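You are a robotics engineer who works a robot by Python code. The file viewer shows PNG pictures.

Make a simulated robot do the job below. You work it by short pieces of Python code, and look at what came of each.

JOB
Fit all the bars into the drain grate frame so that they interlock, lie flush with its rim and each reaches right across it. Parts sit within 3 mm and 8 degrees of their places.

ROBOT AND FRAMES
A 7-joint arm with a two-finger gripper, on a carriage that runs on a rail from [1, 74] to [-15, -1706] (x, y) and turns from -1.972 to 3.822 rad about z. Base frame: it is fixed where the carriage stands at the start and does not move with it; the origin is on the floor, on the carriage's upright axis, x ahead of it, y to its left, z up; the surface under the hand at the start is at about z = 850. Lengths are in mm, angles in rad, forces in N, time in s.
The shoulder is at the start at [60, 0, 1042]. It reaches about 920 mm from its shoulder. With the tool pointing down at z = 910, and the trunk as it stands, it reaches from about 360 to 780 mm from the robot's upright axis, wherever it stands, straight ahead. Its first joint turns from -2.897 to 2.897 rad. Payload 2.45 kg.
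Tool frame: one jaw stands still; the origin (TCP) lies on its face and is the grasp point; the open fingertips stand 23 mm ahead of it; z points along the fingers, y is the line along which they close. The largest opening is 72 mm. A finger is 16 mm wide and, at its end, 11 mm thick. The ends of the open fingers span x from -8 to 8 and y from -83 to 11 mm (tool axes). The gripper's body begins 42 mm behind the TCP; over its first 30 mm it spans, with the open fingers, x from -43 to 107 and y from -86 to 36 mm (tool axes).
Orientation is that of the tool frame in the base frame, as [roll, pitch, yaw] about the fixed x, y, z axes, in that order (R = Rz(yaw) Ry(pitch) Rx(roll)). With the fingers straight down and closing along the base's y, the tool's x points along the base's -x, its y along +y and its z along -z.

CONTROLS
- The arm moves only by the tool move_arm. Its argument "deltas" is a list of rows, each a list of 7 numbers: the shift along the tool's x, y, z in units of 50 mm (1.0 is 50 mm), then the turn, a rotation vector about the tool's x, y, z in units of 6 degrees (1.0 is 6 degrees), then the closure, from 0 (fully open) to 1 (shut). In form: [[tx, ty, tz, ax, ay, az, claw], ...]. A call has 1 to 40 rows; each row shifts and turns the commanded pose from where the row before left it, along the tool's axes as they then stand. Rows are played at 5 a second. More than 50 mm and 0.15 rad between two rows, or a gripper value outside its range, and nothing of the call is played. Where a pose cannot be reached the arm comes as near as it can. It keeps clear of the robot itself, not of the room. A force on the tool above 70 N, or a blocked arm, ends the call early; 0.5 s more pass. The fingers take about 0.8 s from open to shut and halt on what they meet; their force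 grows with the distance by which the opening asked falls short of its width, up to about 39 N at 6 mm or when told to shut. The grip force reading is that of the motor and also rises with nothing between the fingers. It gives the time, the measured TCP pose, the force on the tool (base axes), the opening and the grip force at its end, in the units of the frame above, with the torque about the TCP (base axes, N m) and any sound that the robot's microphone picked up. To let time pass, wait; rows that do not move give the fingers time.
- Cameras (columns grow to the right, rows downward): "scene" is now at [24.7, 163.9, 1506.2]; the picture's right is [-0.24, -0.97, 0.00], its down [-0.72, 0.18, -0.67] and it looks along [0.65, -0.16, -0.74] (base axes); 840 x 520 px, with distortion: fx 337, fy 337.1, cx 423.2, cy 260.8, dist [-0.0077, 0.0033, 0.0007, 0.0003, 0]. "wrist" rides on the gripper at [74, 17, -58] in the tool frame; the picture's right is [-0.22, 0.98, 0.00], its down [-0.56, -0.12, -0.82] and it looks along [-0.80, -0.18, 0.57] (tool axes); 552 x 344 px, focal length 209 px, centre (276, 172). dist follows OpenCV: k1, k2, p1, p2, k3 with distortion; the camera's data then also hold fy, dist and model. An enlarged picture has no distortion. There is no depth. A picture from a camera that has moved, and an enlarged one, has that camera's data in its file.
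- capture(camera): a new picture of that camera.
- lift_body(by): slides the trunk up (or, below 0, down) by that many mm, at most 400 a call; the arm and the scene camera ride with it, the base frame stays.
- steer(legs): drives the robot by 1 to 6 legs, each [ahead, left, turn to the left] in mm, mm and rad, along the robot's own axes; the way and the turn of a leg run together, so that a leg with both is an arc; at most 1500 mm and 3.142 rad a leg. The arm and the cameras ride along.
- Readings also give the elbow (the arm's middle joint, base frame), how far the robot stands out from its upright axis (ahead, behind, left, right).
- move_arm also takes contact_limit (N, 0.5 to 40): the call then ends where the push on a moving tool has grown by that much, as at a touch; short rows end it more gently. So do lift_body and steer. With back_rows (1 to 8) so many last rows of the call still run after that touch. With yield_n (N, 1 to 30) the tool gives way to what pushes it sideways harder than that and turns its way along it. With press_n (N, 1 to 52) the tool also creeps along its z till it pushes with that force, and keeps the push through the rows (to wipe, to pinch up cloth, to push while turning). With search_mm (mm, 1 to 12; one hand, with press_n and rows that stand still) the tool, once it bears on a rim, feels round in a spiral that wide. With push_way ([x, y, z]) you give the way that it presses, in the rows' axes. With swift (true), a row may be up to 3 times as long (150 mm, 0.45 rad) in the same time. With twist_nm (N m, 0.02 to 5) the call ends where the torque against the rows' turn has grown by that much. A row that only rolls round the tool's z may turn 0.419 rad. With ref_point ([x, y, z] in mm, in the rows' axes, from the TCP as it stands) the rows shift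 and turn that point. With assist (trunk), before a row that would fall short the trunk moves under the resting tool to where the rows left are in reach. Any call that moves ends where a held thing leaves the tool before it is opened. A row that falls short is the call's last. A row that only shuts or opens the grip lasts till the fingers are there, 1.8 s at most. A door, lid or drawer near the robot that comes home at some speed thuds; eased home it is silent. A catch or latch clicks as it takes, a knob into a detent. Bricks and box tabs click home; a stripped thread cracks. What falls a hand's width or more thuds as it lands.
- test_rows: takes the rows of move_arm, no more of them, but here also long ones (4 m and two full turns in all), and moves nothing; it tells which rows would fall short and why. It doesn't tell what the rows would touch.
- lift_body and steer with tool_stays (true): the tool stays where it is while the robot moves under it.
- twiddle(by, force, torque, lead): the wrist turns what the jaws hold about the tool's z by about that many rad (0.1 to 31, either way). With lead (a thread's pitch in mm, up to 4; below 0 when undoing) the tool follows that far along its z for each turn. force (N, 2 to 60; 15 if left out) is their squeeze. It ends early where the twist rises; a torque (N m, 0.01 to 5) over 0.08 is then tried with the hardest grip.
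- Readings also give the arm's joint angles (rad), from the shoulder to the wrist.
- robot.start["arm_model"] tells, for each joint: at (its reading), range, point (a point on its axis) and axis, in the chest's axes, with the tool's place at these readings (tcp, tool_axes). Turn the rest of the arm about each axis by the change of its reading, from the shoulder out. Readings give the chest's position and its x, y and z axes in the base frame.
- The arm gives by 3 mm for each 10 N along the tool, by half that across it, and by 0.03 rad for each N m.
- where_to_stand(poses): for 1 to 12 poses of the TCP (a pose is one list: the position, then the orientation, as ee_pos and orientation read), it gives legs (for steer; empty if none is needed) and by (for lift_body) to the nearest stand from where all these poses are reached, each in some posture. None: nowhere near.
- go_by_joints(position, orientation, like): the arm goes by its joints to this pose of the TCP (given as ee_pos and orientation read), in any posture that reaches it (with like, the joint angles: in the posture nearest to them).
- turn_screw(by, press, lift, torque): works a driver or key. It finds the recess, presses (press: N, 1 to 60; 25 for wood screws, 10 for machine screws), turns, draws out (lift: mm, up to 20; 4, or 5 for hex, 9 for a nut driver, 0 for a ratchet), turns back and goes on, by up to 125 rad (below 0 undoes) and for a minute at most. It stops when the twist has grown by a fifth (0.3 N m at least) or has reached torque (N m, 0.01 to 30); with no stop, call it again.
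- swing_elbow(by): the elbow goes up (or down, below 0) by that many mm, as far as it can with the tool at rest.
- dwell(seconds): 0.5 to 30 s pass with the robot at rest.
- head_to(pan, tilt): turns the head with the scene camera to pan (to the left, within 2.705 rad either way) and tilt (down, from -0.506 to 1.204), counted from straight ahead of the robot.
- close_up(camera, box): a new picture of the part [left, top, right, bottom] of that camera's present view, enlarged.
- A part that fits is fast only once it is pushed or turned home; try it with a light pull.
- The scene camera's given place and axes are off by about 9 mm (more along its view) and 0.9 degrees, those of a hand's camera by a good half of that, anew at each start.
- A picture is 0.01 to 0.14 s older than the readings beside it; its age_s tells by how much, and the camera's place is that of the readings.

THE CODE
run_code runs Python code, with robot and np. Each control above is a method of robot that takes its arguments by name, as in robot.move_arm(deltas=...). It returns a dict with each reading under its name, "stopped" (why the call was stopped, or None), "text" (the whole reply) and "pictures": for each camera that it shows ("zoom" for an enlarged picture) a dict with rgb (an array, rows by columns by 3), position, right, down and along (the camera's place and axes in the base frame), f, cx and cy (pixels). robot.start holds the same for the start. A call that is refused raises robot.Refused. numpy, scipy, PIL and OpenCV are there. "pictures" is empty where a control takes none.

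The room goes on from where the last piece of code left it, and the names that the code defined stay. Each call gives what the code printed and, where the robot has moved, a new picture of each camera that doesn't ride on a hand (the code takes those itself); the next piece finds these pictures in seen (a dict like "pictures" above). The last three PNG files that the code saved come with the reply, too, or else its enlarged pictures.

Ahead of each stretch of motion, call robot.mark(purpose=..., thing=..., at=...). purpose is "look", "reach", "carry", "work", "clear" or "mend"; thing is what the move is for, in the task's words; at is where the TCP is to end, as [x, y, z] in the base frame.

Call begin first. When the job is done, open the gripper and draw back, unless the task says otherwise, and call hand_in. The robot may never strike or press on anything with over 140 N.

Request:
begin()

```text
The code runs in /workdir/runs/start0.
time: 0.0
ee_pos: [433.7, -80.1, 1153.4]
orientation: [3.141, 0.0, -3.14]
wrist_force: [-0.6, -0.4, -0.1]
moment: [0.01, 0.01, -0.03]
opening: 72.1
finger_force: 0.1
joint angles: [0.152, 0.087, -0.066, 1.943, -0.361, 1.311, -0.586]
elbow: [131.2, -14.2, 1440.4]
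trunk travel left (down, up): [-525.0, 65.0]
robot x, y, heading: [-2.7, 2.9, 0.003]
stands out: [495.0, 228.0, 285.0, 1917.0]
chest position: [-0.8, 0.5, 1041.9]
chest axes: [[1.0, 0.0, 0.0], [0.0, 1.0, 0.0], [0.0, 0.0, 1.0]]
head pan, tilt: [-0.239, 0.84]
at 0 s; pictures: scene
```

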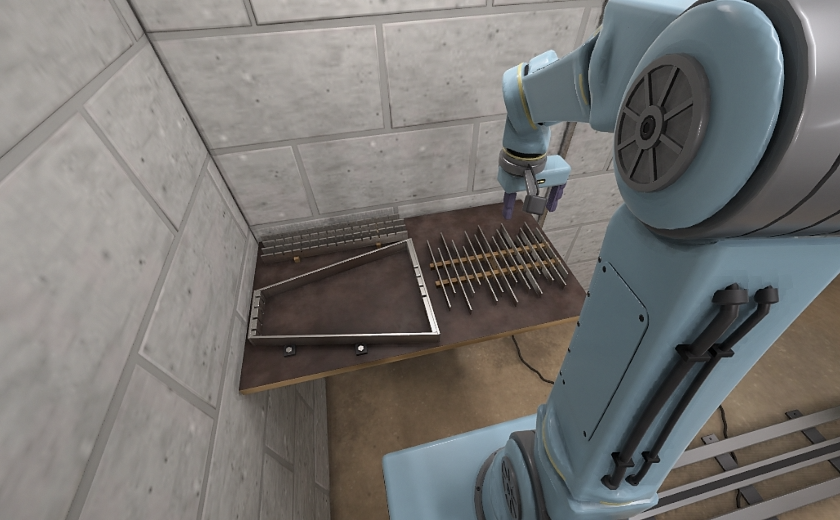

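```python
import numpy as np
from PIL import Image
print(robot.start.keys())
for k,v in robot.start.items():
    if k not in('pictures','text'): print(k, v)
p=robot.start['pictures']['scene']
print({k:v for k,v in p.items() if k!='rgb'})
r=robot.close_up(camera='scene', box=[235,195,455,370])
z=r['pictures']['zoom']; print({k:v for k,v in z.items() if k!='rgb'}, z['rgb'].shape)
Image.fromarray(z['rgb']).save('z1.png')
r=robot.close_up(camera='scene', box=[410,200,590,330])
z2=r['pictures']['zoom']
Image.fromarray(z2['rgb']).save('z2.png')
r=robot.capture(camera='wrist')
w=r['pictures']['wrist']; print({k:v for k,v in w.items() if k!='rgb'})
Image.fromarray(w['rgb']).save('w.png')
```

```text
dict_keys(['stopped', 'text', 'time', 'ee_pos', 'orientation', 'wrist_force', 'moment', 'opening', 'finger_force', 'joint angles', 'elbow', 'trunk travel left (down, up)', 'robot x, y, heading', 'stands out', 'chest position', 'chest axes', 'head pan, tilt', 'pictures', 'arm_model'])
stopped None
time 0.0
ee_pos [433.7, -80.1, 1153.4]
orientation [3.141, 0.0, -3.14]
wrist_force [-0.6, -0.4, -0.1]
moment [0.01, 0.01, -0.03]
opening 72.1
finger_force 0.1
joint angles [0.152, 0.087, -0.066, 1.943, -0.361, 1.311, -0.586]
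elbow [131.2, -14.2, 1440.4]
trunk travel left (down, up) [-525.0, 65.0]
robot x, y, heading [-2.7, 2.9, 0.003]
stands out [495.0, 228.0, 285.0, 1917.0]
chest position [-0.8, 0.5, 1041.9]
chest axes [[1.0, 0.0, 0.0], [0.0, 1.0, 0.0], [0.0, 0.0, 1.0]]
head pan, tilt [-0.239, 0.84]
arm_model {'at': [0.15115, 0.08796, -0.0658, 1.94168, -0.36076, 1.31109, -0.58661], 'range': [[-2.86234, 2.86234], [-1.46608, 2.05949], [-2.56563, 2.56563], [0.03491, 2.56563], [-2.86234, 2.86234], [-2.86234, 2.86234], [-3.00197, 3.00197]], 'point': [[60.0, 0.0, -168.4], [60.0, 0.0, 0.0], [70.6, -1.6, 121.3], [132.5, -13.6, 401.0], [239.8, -37.3, 389.4], [432.7, -80.3, 291.8], [432.7, -80.3, 221.8]], 'axis': [[0.0, 0.0, -1.0], [0.1505, 0.9886, 0.0], [0.0868, -0.0132, 0.9961], [0.2149, 0.9766, -0.0058], [0.8752, -0.1952, -0.4427], [0.4793, 0.7212, -0.5002], [0.0, 0.0, -1.0]], 'slides': [False, False, False, False, False, False, False], 'tcp': [432.7, -80.3, 110.2], 'tool_axes': [[-1.0, 0.0, 0.0], [0.0, 1.0, 0.0], [0.0, 0.0, -1.0]]}
{'position': array([  24.7,  163.9, 1506.2]), 'right': array([-0.237 , -0.9715,  0.    ]), 'down': array([-0.7236,  0.1765, -0.6673]), 'along': array([ 0.6483, -0.1581, -0.7448]), 'f': 337.0, 'cx': 423.2, 'cy': 260.8, 'fy': 337.1, 'dist': array([-0.0077,  0.0033,  0.0007,  0.0003,  0.    ]), 'model': 'radial', 'age_s': 0.02}
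{'position': array([  24.7,  163.9, 1506.2]), 'right': array([-0.237 , -0.9715,  0.    ]), 'down': array([-0.7236,  0.1765, -0.6673]), 'along': array([ 0.6483, -0.1581, -0.7448]), 'f': 997.8, 'cx': 652.3, 'cy': 195.6, 'age_s': 0.02} (519, 840, 3)
{'position': array([ 360. ,  -63.9, 1210.4]), 'right': array([2.184e-01, 9.758e-01, 7.000e-04]), 'down': array([ 0.5597, -0.1259,  0.8191]), 'along': array([ 0.7995, -0.1784, -0.5736]), 'f': 208.8, 'cx': 276.0, 'cy': 172.0, 'age_s': 0.043}
at 0 s; pictures: z1.png, z2.png, w.png
```

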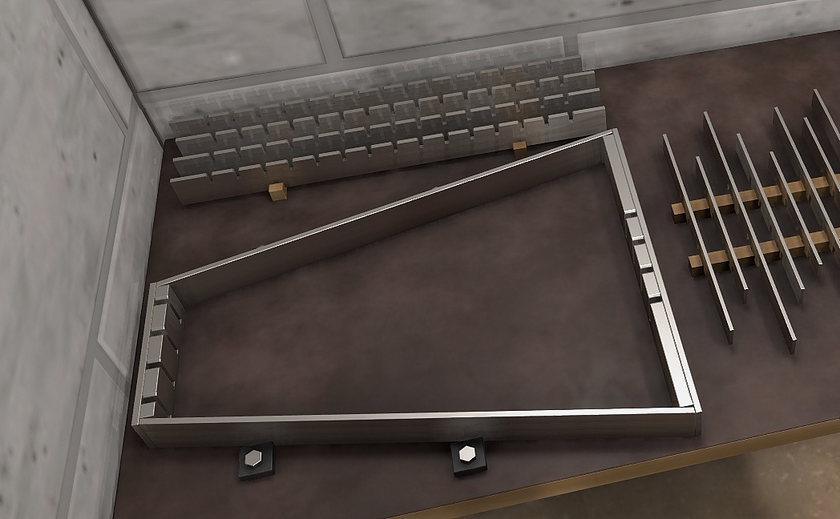

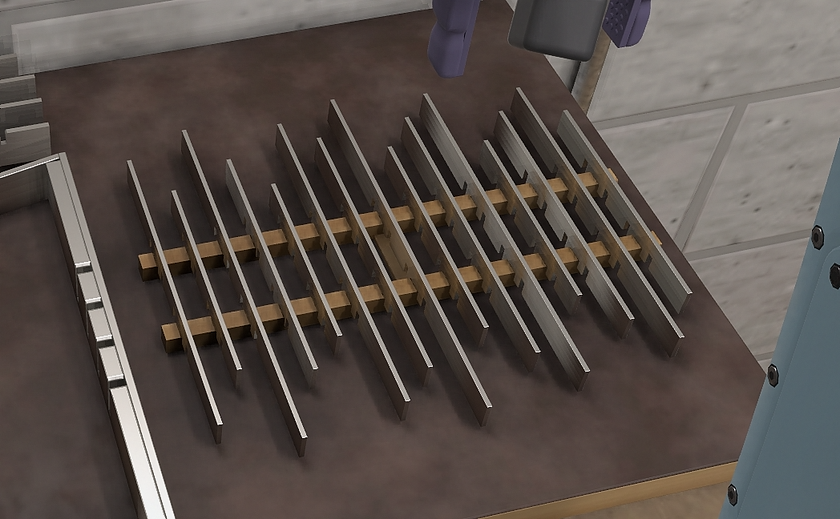

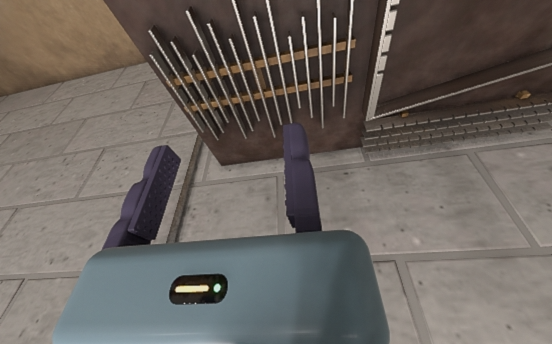

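```python
Z={}
def cu(name,cam,box,save=True):
    r=robot.close_up(camera=cam, box=box)
    z=r['pictures']['zoom']; Z[name]=z
    if save: Image.fromarray(z['rgb']).save(name+'.png')
    print(name, z['rgb'].shape, z['f'],z['cx'],z['cy'])
    return z
cu('a1','scene',[240,275,350,360]);cu('a2','scene',[245,200,365,275]);cu('a3','scene',[330,195,450,270])
```

```text
a1 (519, 840, 3) 2055.2 1203.2 -86.5
a2 (519, 840, 3) 2328.4 1238.3 421.4
a3 (519, 840, 3) 2330.8 650.2 455.9
at 0 s; pictures: a1.png, a2.png, a3.png
```

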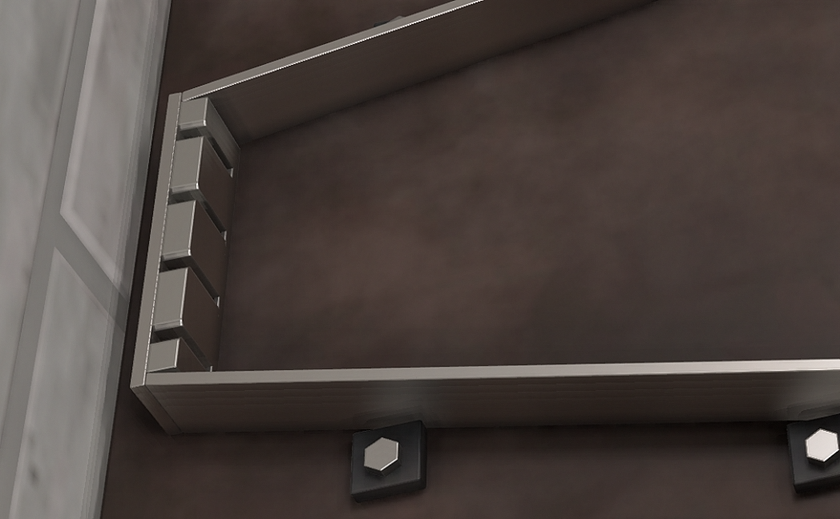

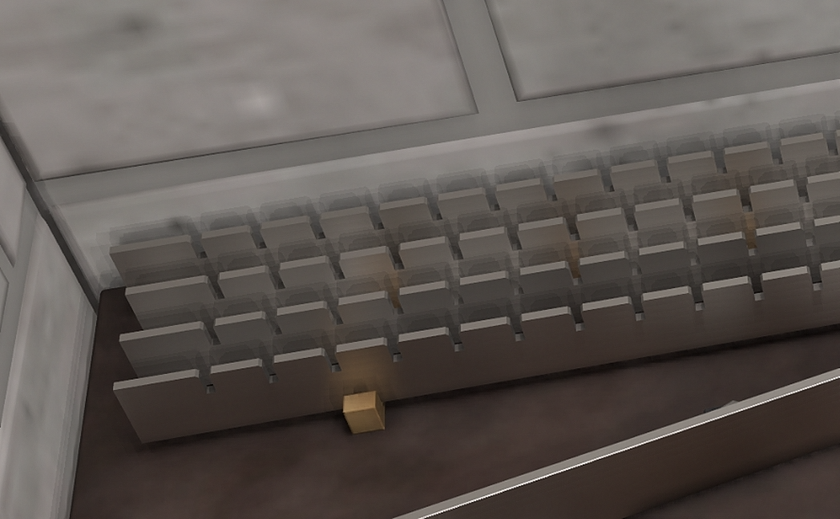

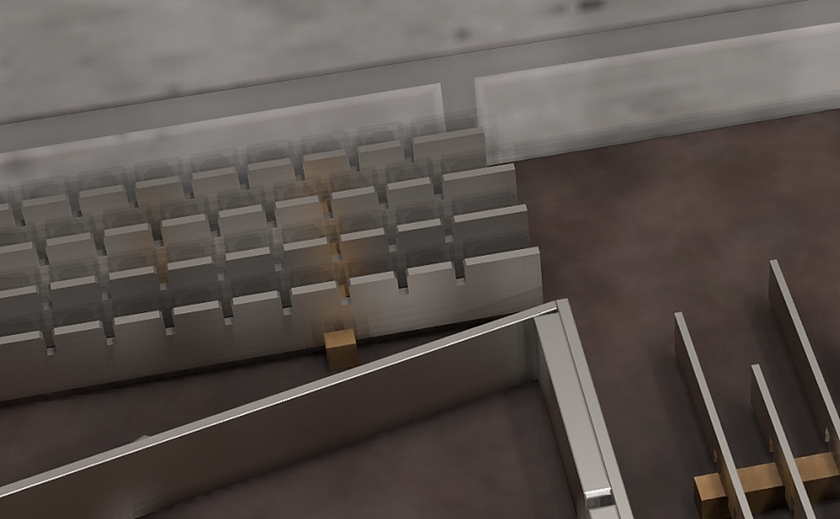

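```python
cu('a4','scene',[375,230,475,345]);cu('a5','scene',[420,220,510,315]);cu('a6','scene',[485,215,585,310])
```

```text
a4 (519, 840, 3) 1522.3 411.7 139.0
a5 (519, 840, 3) 1841.0 191.5 223.1
a6 (519, 840, 3) 1839.4 -191.1 250.6
at 0 s; pictures: a4.png, a5.png, a6.png
```

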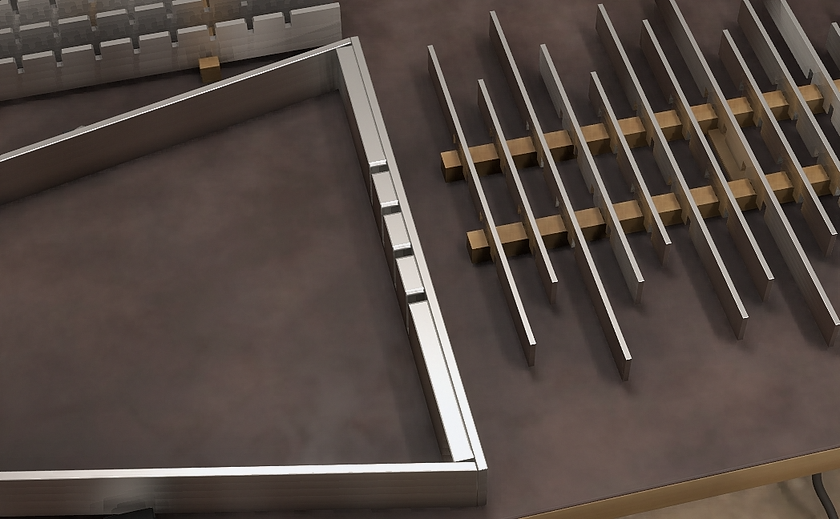

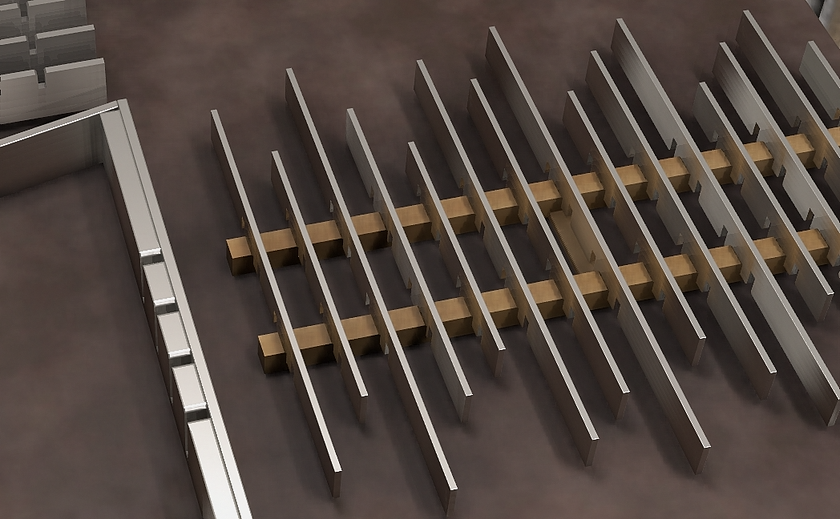

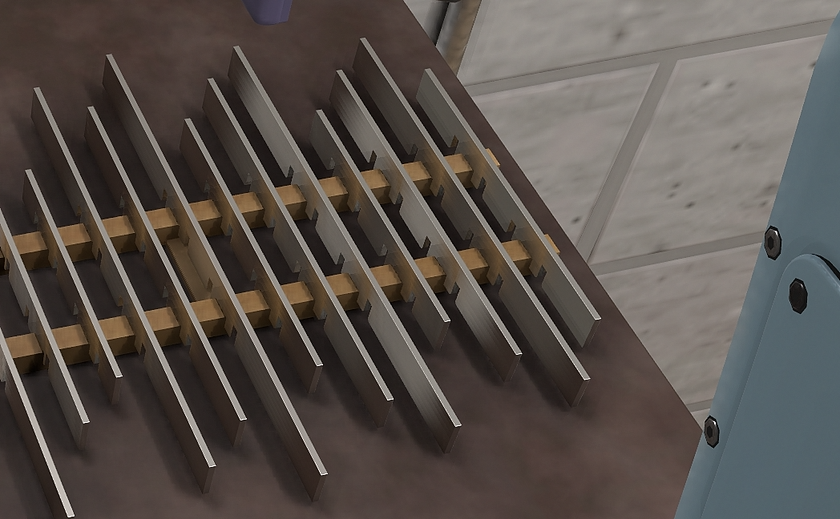

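```python
cu('w1','wrist',[130,0,370,150]);cu('w2','wrist',[340,0,552,170]);cu('w3','wrist',[345,0,460,160])
```

```text
w1 (344, 552, 3) 478.9 335.6 394.5
w2 (344, 552, 3) 422.5 -6.5 348.0
w3 (344, 552, 3) 448.9 4.0 369.8
at 0 s; pictures: w1.png, w2.png, w3.png
```

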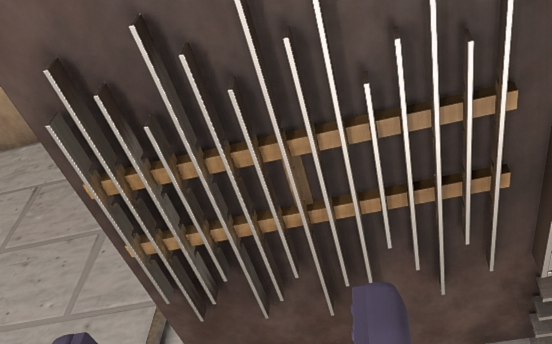

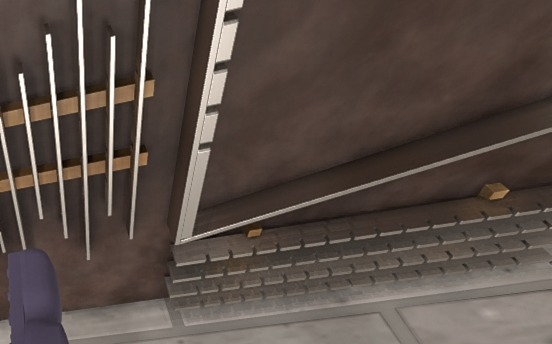

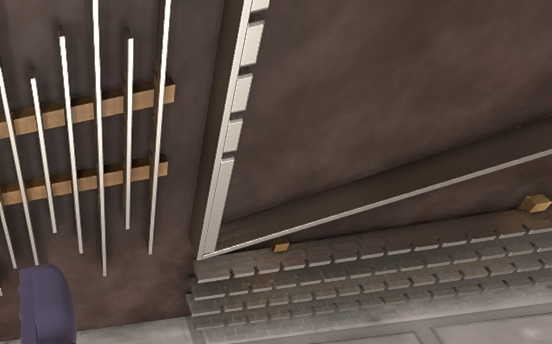

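```python
import cv2, time
def basis(p): return np.array([p['right'],p['down'],p['along']],float)
def ray(p,u,v):
    d=np.array([(u-p['cx'])/p['f'],(v-p['cy'])/p['f'],1.0]); d=basis(p).T@d; return d/np.linalg.norm(d)
def onz(p,u,v,z):
    d=ray(p,u,v); o=np.array(p['position'],float); return o+d*(z-o[2])/d[2]
def proj(p,X):
    X=np.asarray(X,float); c=(X-p['position'])@basis(p).T
    return np.stack([p['cx']+p['f']*c[...,0]/c[...,2],p['cy']+p['f']*c[...,1]/c[...,2]],-1)
def mosaic(cam,box,S=6):
    W,H=(840,520) if cam=='scene' else (552,344)
    f0,cx0,cy0=(337,423.2,260.8) if cam=='scene' else (208.8,276,172)
    tw,th=W/S,H/S
    nx=max(1,int(np.ceil((box[2]-box[0]-tw)/(tw*0.93)))+1); ny=max(1,int(np.ceil((box[3]-box[1]-th)/(th*0.93)))+1)
    F=f0*S; CX=(cx0-box[0])*S; CY=(cy0-box[1])*S
    w=int((box[2]-box[0])*S); h=int((box[3]-box[1])*S)
    acc=np.zeros((h,w,3),np.float32); wt=np.zeros((h,w),np.float32)
    for x in np.linspace(box[0],max(box[0],box[2]-tw),nx):
        for y in np.linspace(box[1],max(box[1],box[3]-th),ny):
            x=min(x,W-tw); y=min(y,H-th)
            z=robot.close_up(camera=cam,box=[float(x),float(y),float(x+tw),float(y+th)])['pictures']['zoom']
            s=F/z['f']; M=np.array([[s,0,CX-s*z['cx']],[0,s,CY-s*z['cy']]])
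            hh,ww=z['rgb'].shape[:2]
            m=np.minimum.outer(np.minimum(np.arange(hh),np.arange(hh)[::-1]),np.minimum(np.arange(ww),np.arange(ww)[::-1])).astype(np.float32).clip(0,20)+0.01
            a=cv2.warpAffine(z['rgb'].astype(np.float32),M,(w,h),flags=cv2.INTER_CUBIC,borderMode=cv2.BORDER_REPLICATE); b=cv2.warpAffine(m,M,(w,h))
            acc+=a*b[...,None]; wt+=b
    o={k:z[k] for k in('position','right','down','along')}; o.update(f=F,cx=CX,cy=CY,rgb=(acc/np.maximum(wt,1e-6)[...,None]).clip(0,255).astype(np.uint8))
    return o
def topview(p,z,xr,yr,s=2.0,grid=50,gain=1.0):
    # rows: x decreasing downward ; cols: y decreasing to the right
    xs=np.arange(xr[1],xr[0],-1/s); ys=np.arange(yr[1],yr[0],-1/s)
    X,Y=np.meshgrid(xs,ys,indexing='ij'); uv=proj(p,np.stack([X,Y,np.full_like(X,z)],-1)).astype(np.float32)
    im=cv2.remap(p['rgb'],uv[...,0],uv[...,1],cv2.INTER_CUBIC)
    im=(im*gain).clip(0,255).astype(np.uint8)
    if grid:
        for x in np.arange(np.ceil(xr[0]/grid)*grid,xr[1],grid):
            r=int(round((xr[1]-x)*s)); cv2.line(im,(0,r),(12,r),(255,255,0),1); cv2.putText(im,str(int(x)),(14,r+4),0,0.4,(255,255,0),1)
        for y in np.arange(np.ceil(yr[0]/grid)*grid,yr[1],grid):
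            c=int(round((yr[1]-y)*s)); cv2.line(im,(c,0),(c,12),(255,255,0),1); cv2.putText(im,str(int(y)),(c-12,24),0,0.4,(255,255,0),1)
    return im
def save(n,im): Image.fromarray(im).save(n+'.png')
t=time.time()
M0=mosaic('scene',[230,195,600,400]); print(time.time()-t, M0['rgb'].shape)
save('m0',M0['rgb'])
save('t0',topview(M0,880,(280,780),(-320,520),1.7))
print(robot.capture(camera='scene')['text'])
```

```text
22.740905046463013 (1230, 2220, 3)
taken
at 0 s; pictures: t0.png
```

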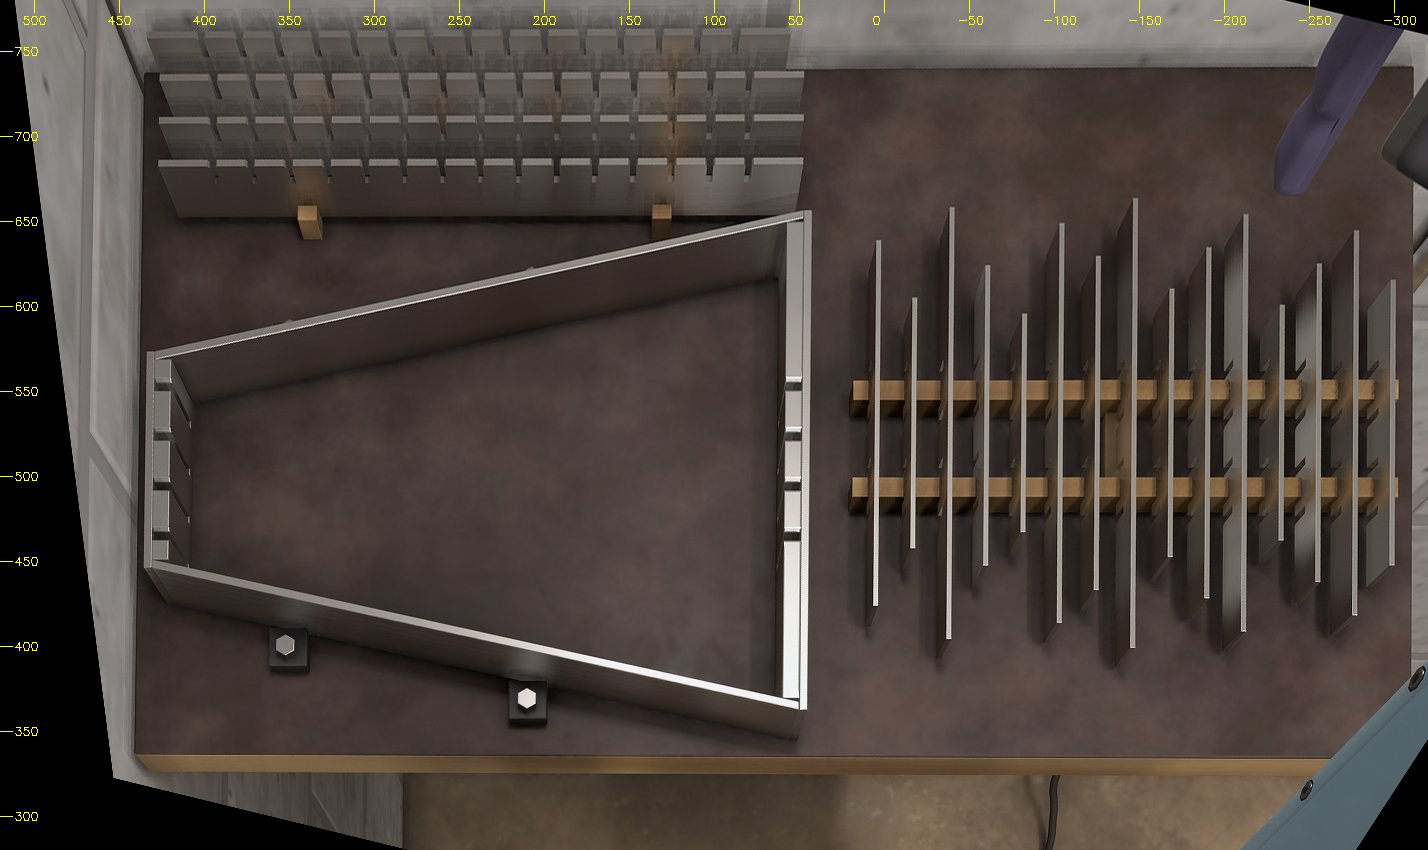

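```python
def crop(p,box,s=2,gain=1.0,gamma=1.0):
    im=p['rgb'][box[1]:box[3],box[0]:box[2]]
    im=cv2.resize(im,None,fx=s,fy=s,interpolation=cv2.INTER_CUBIC).astype(np.float32)/255
    return ((im*gain).clip(0,1)**gamma*255).astype(np.uint8)
def cropat(p,X,w=300,h=200,s=4,**k):
    u,v=proj(p,X); b=[int(max(0,u-w/2)),int(max(0,v-h/2)),int(u+w/2),int(v+h/2)]; print(b); return crop(p,b,s,**k)
W0=mosaic('wrist',[120,0,552,200])
save('c1',cropat(M0,[510,415,880],330,350,3,gain=1.4))
save('c2',cropat(M0,[720,380,880],400,280,3,gain=1.5))
save('c3',cv2.resize(W0['rgb'],None,fx=0.6,fy=0.6,interpolation=cv2.INTER_AREA))
```

```text
[15, 522, 345, 872]
[101, 146, 501, 426]
at 0 s; pictures: c1.png, c2.png, c3.png
```

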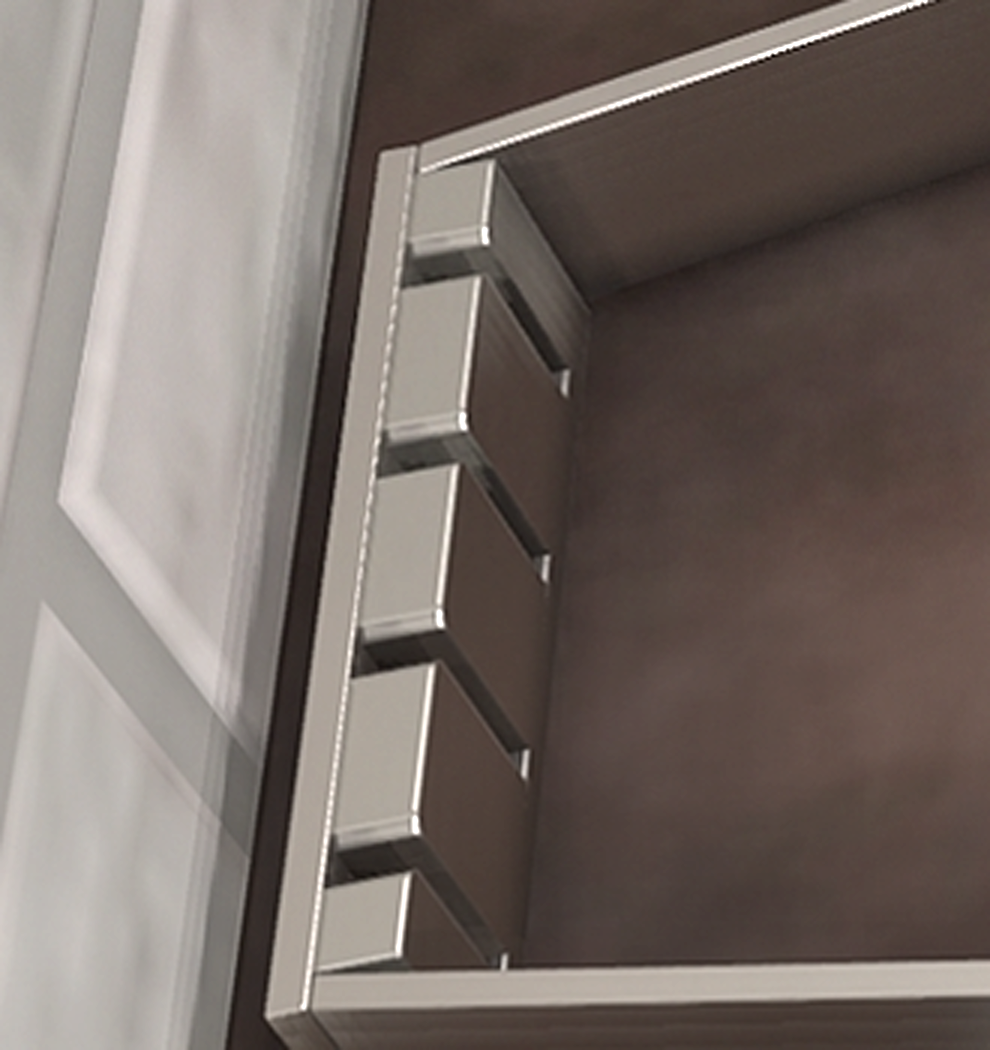

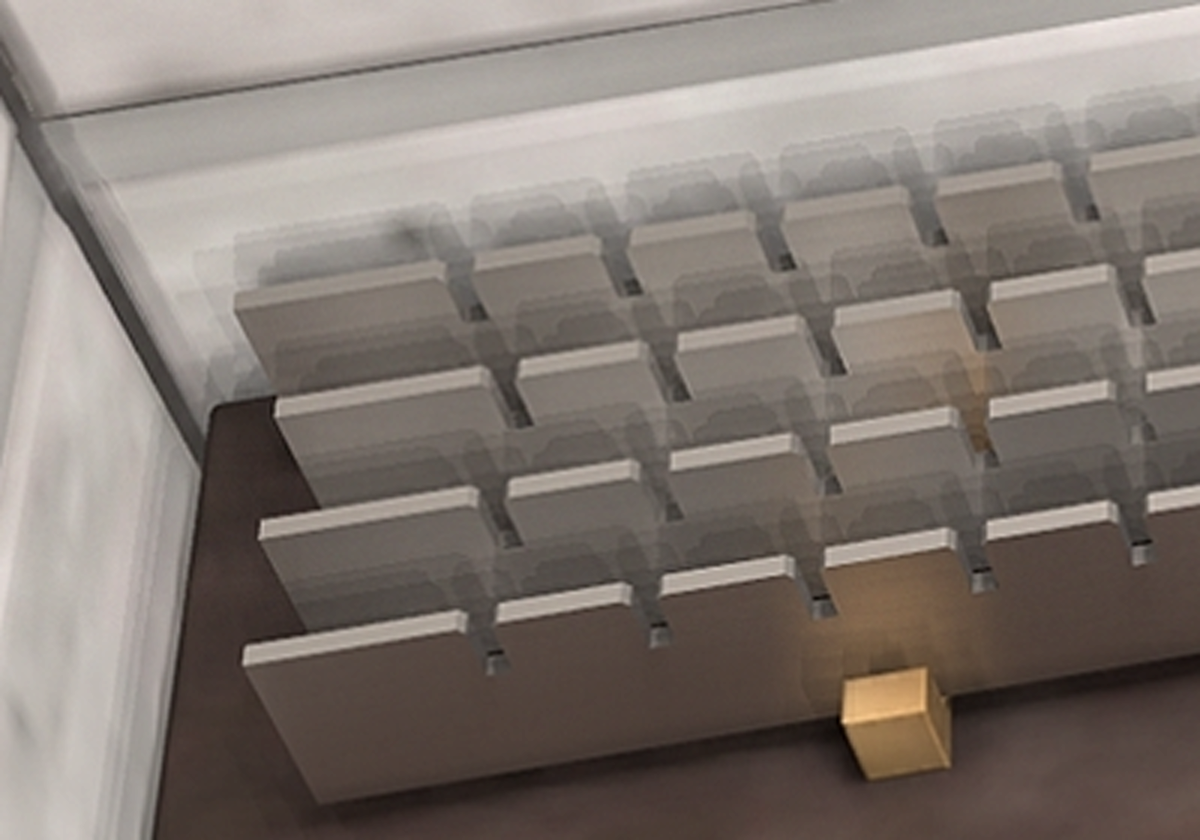

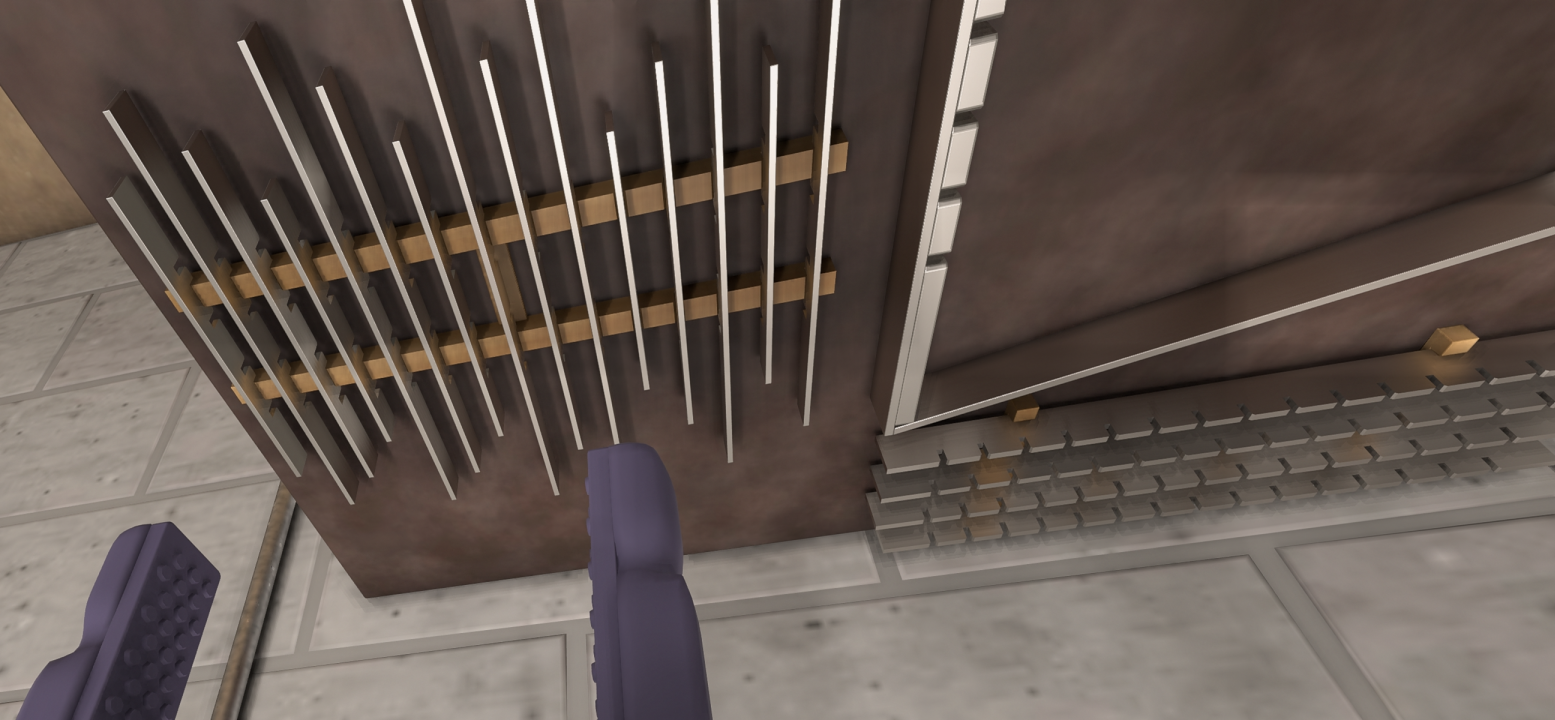

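```python
save('t1',topview(W0,880,(380,800),(-320,450),1.8))
save('c4',cropat(M0,[500,-250,870],520,420,2.5,gain=1.4))
save('c5',cropat(M0,[600,60,870],420,420,2.5,gain=1.3))
```

```text
[1589, 202, 2109, 622]
[866, 161, 1286, 581]
at 0 s; pictures: t1.png, c4.png, c5.png
```

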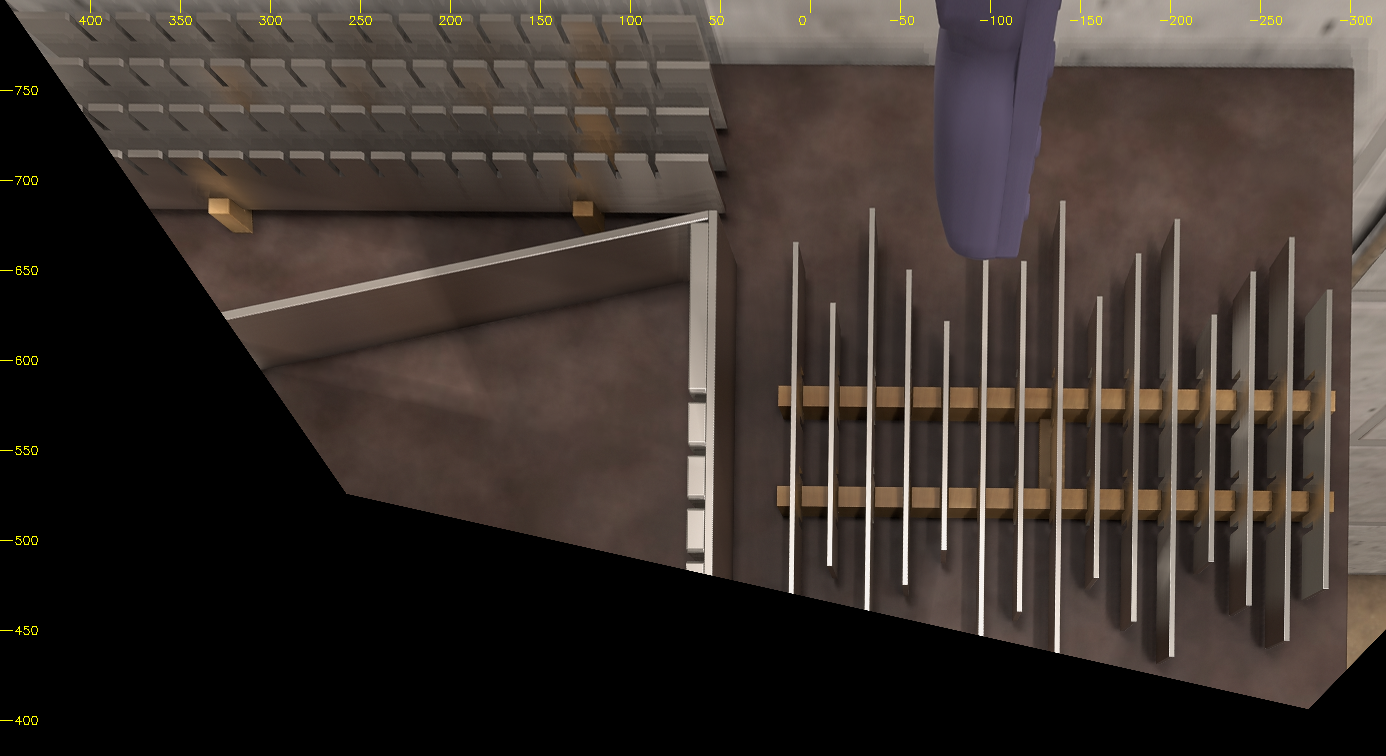

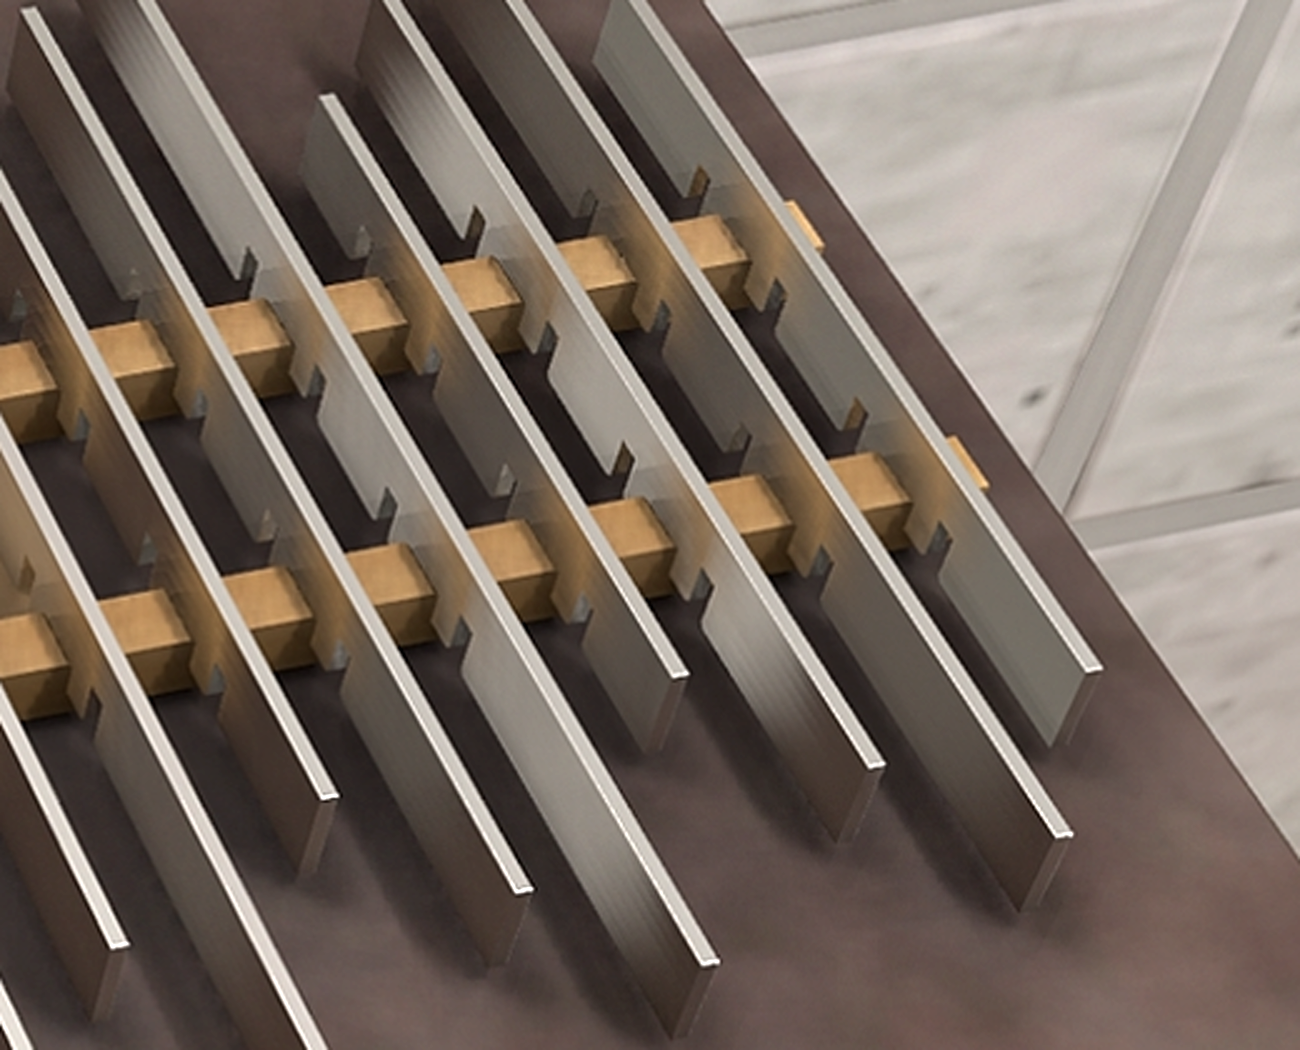

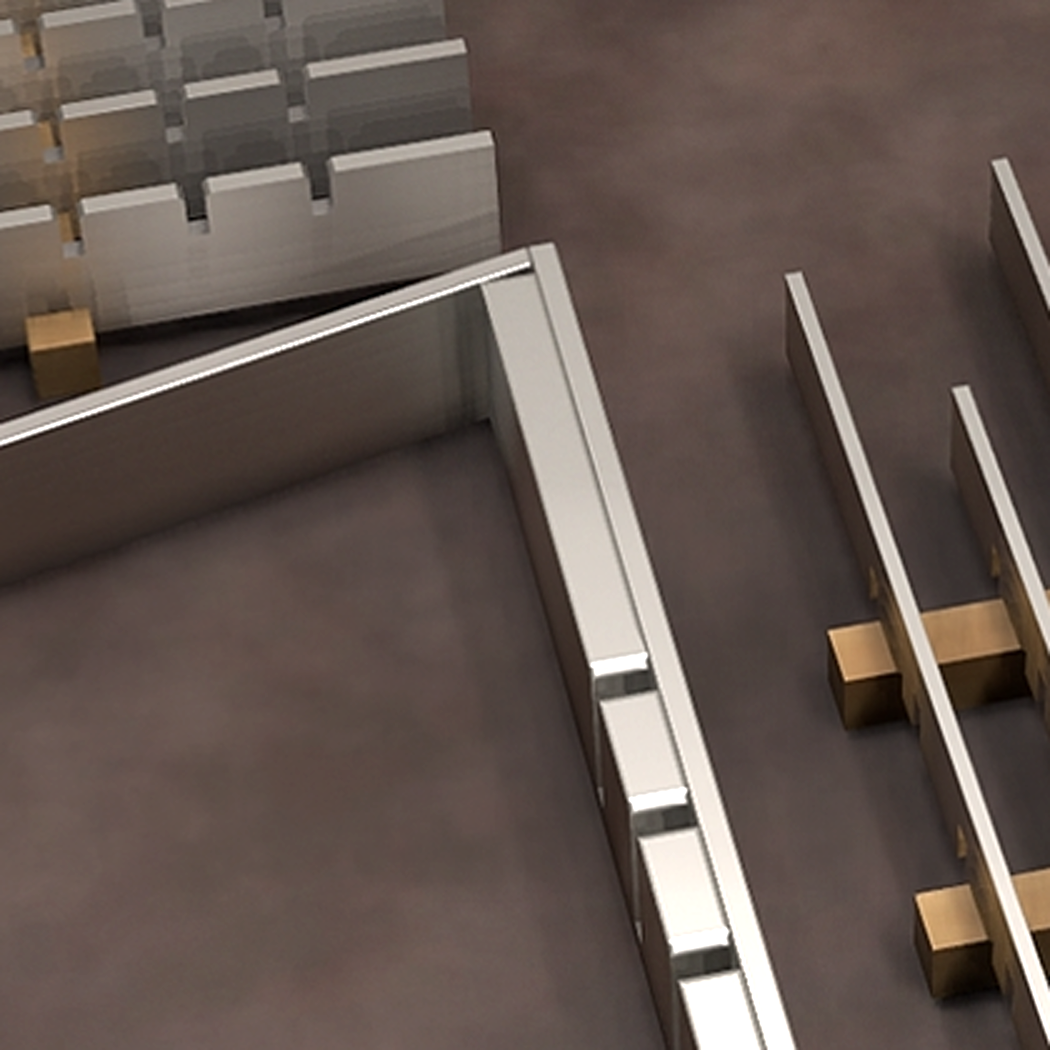

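```python
from scipy import ndimage as ndi, optimize as opt
from scipy.spatial.transform import Rotation as Rot
np.set_printoptions(precision=2,suppress=True,linewidth=160)
def gray(p):
    if 'g' not in p: p['g']=p['rgb'].astype(np.float32).mean(2)
    return p['g']
def samp(p,X):
    uv=proj(p,X); return ndi.map_coordinates(gray(p),[uv[...,1],uv[...,0]],order=1,mode='constant',cval=np.nan)
def peak(y,x):
    i=int(np.nanargmax(y))
    if 0<i<len(y)-1:
        d=y[i-1]-2*y[i]+y[i+1]
        if d<0: return x[i]+0.5*(y[i-1]-y[i+1])/d*(x[1]-x[0]), y[i]
    return x[i],y[i]
def edge(p,A,B,n,rng=1.5,sig=0.25):
    # offset along n of the strongest bright->dark step (going along n) on segment A-B
    A=np.array(A,float);B=np.array(B,float);n=np.array(n,float)
    L=np.linalg.norm(B-A); t=np.linspace(0,1,max(5,int(L/0.25))); o=np.arange(-rng-1,rng+1.001,0.05)
    I=samp(p,A+t[:,None,None]*(B-A)+o[None,:,None]*n).mean(0)
    if np.isnan(I).any(): return np.nan,0
    g=-ndi.gaussian_filter1d(I,sig/0.05,order=1,mode='nearest')/0.05
    m=np.abs(o)<=rng
    return peak(g[m],o[m])
def fit_strip(p,A,B,w,rng=1.5,span=(0.03,0.97),nseg=8,ends=(1,1),it=2):
    A=np.array(A,float);B=np.array(B,float)
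    for k in range(it):
        L=np.linalg.norm(B-A); d=(B-A)/L; n=np.cross([0,0,1.],d)
        ts=np.linspace(span[0],span[1],nseg+1); rows=[]
        for a,b in zip(ts[:-1],ts[1:]):
            P,Q=A+a*(B-A),A+b*(B-A)
            e1,s1=edge(p,P+n*w/2,Q+n*w/2,n,rng); e2,s2=edge(p,P-n*w/2,Q-n*w/2,-n,rng)
            if np.isfinite(e1+e2): rows.append(((a+b)/2,(e1-e2)/2,w+e1+e2))
        rows=np.array(rows); ok=np.abs(rows[:,2]-np.median(rows[:,2]))<0.4
        if ok.sum()>1: c=np.polyfit(rows[ok,0],rows[ok,1],1)
        else: c=np.array([0,rows[:,1].mean()])
        res=np.std(rows[ok,1]-np.polyval(c,rows[ok,0])); w=np.median(rows[:,2])
        A=A+n*c[1]; B=B+n*(c[0]+c[1])
        if ends[0]: e,_=edge(p,A-n*w*0.3,A+n*w*0.3,-d,rng*1.3); A=A-d*e
        if ends[1]: e,_=edge(p,B-n*w*0.3,B+n*w*0.3,d,rng*1.3); B=B+d*e
        rng=min(rng,0.8)
    return A,B,w,res
T0=lambda c,r:np.array([780-r/1.7,520-c/1.7,880.]); T1=lambda c,r:np.array([800-r/1.8,450-c/1.8,880.])
e0=[(878.5,240.5,875.5,605.5),(914.5,298,912.5,548),(952,207.5,948.5,638.5),(988,265.5,985.5,565),(1024.5,314,1023,531.5),(1062,223.5,1059,622.5),(1098.5,256,1096,589.5),(1135.5,198.5,1132.5,647.5),(1172,289,1170,556.5),(1209,247.5,1206.5,598),(1246,214.5,1243,631),(1282.5,305,1281,540.5),(1319.5,263.5,1317.5,581.5),(1356.5,230.5,1354.5,615),(1393.5,280,1392,565)]
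e1={0:(795.5,242,791.5,585,1,0),1:(832.5,303,829.5,565.5,1,1),2:(872,208,867,600,1,0),3:(908.5,269.5,905,584.5,1,1),4:(946.5,321,944,549.5,1,1),6:(1023.5,261,1019,611.5,1,1),7:(1062.5,201,1057,640,1,0),8:(1099.5,296.5,1096,577.5,1,1),9:(1138,253.5,1133.5,621.5,1,1),10:(1177,219,1172,656.5,1,1),11:(1214,315,1211,561.5,1,1),12:(1253,271.5,1249,605.5,1,1),13:(1291.5,237.5,1286.5,641,1,1),14:(1329.5,290,1326,588.5,1,1)}
M0['obs']={};W0['obs']={}
for i,e in enumerate(e0):
    A,B,w_,res=fit_strip(M0,T0(*e[:2]),T0(*e[2:]),3.0)
    M0['obs'][f'c{i}f']=proj(M0,A);M0['obs'][f'c{i}n']=proj(M0,B)
    print(i,(A+B)/2,'L %.1f w %.2f yaw %.4f res %.2f'%(np.linalg.norm(A-B),w_,np.arctan2(*(A-B)[[1,0]]),res))
for i,e in e1.items():
    A,B,w_,res=fit_strip(W0,T1(*e[:2]),T1(*e[2:4]),3.0,ends=e[4:])
    W0['obs'][f'c{i}f']=proj(W0,A)
    if e[5]:W0['obs'][f'c{i}n']=proj(W0,B)
    print(i,(A+B)/2,'L %.1f w %.2f yaw %.4f res %.2f'%(np.linalg.norm(A-B),w_,np.arctan2(*(A-B)[[1,0]]),res))
save('c1',crop(M0,[700,0,1300,330],2.2,gain=1.3))
save('c2',crop(W0,[1300,700,2592,1200],1.1,gain=1.3))
```

```text
0 [531.49   4.3  880.  ] L 215.2 w 2.85 yaw -0.0088 res 0.01
1 [531.54 -17.21 880.  ] L 147.5 w 2.86 yaw -0.0084 res 0.01
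2 [531.4  -38.76 880.  ] L 254.1 w 2.88 yaw -0.0079 res 0.02
3 [535.9  -60.14 880.  ] L 176.8 w 2.90 yaw -0.0073 res 0.01
4 [531.57 -81.94 880.  ] L 128.6 w 2.93 yaw -0.0078 res 0.01
5 [ 531.49 -103.57  880.  ] L 235.3 w 2.96 yaw -0.0071 res 0.02
6 [ 531.53 -125.21  880.  ] L 196.6 w 2.98 yaw -0.0068 res 0.01
7 [ 531.44 -146.86  880.  ] L 264.5 w 2.99 yaw -0.0067 res 0.02
8 [ 531.58 -168.53  880.  ] L 158.0 w 3.02 yaw -0.0064 res 0.01
9 [ 531.6  -190.21  880.  ] L 206.7 w 3.04 yaw -0.0061 res 0.01
10 [ 531.52 -211.9   880.  ] L 245.6 w 3.06 yaw -0.0058 res 0.01
11 [ 531.65 -233.63  880.  ] L 138.7 w 3.06 yaw -0.0058 res 0.02
12 [ 531.62 -255.36  880.  ] L 187.4 w 3.11 yaw -0.0054 res 0.02
13 [ 531.55 -277.12  880.  ] L 226.6 w 3.10 yaw -0.0050 res 0.01
14 [ 531.65 -298.88  880.  ] L 168.1 w 3.11 yaw -0.0047 res 0.01
0 [570.42   9.41 880.  ] L 190.8 w 2.79 yaw -0.0133 res 0.00
1 [558.94 -11.54 880.  ] L 146.3 w 2.76 yaw -0.0133 res 0.01
2 [575.69 -32.89 880.  ] L 218.1 w 2.78 yaw -0.0134 res 0.01
3 [562.88 -53.64 880.  ] L 175.3 w 2.78 yaw -0.0133 res 0.01
4 [558.27 -74.94 880.  ] L 127.3 w 2.85 yaw -0.0131 res 0.01
6 [ 557.89 -117.3   880.  ] L 194.8 w 2.87 yaw -0.0133 res 0.01
7 [ 566.62 -138.61  880.  ] L 244.4 w 2.88 yaw -0.0133 res 0.01
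8 [ 557.46 -159.71  880.  ] L 156.4 w 2.94 yaw -0.0134 res 0.01
9 [ 557.26 -180.94  880.  ] L 204.6 w 2.97 yaw -0.0133 res 0.01
10 [ 557.05 -202.18  880.  ] L 243.1 w 2.99 yaw -0.0132 res 0.01
11 [ 556.84 -223.45  880.  ] L 137.4 w 3.05 yaw -0.0133 res 0.01
12 [ 556.66 -244.74  880.  ] L 185.6 w 3.09 yaw -0.0133 res 0.01
13 [ 556.46 -266.02  880.  ] L 224.2 w 3.10 yaw -0.0132 res 0.01
14 [ 556.22 -287.3   880.  ] L 166.4 w 3.08 yaw -0.0132 res 0.01
at 0 s; pictures: c1.png, c2.png
```

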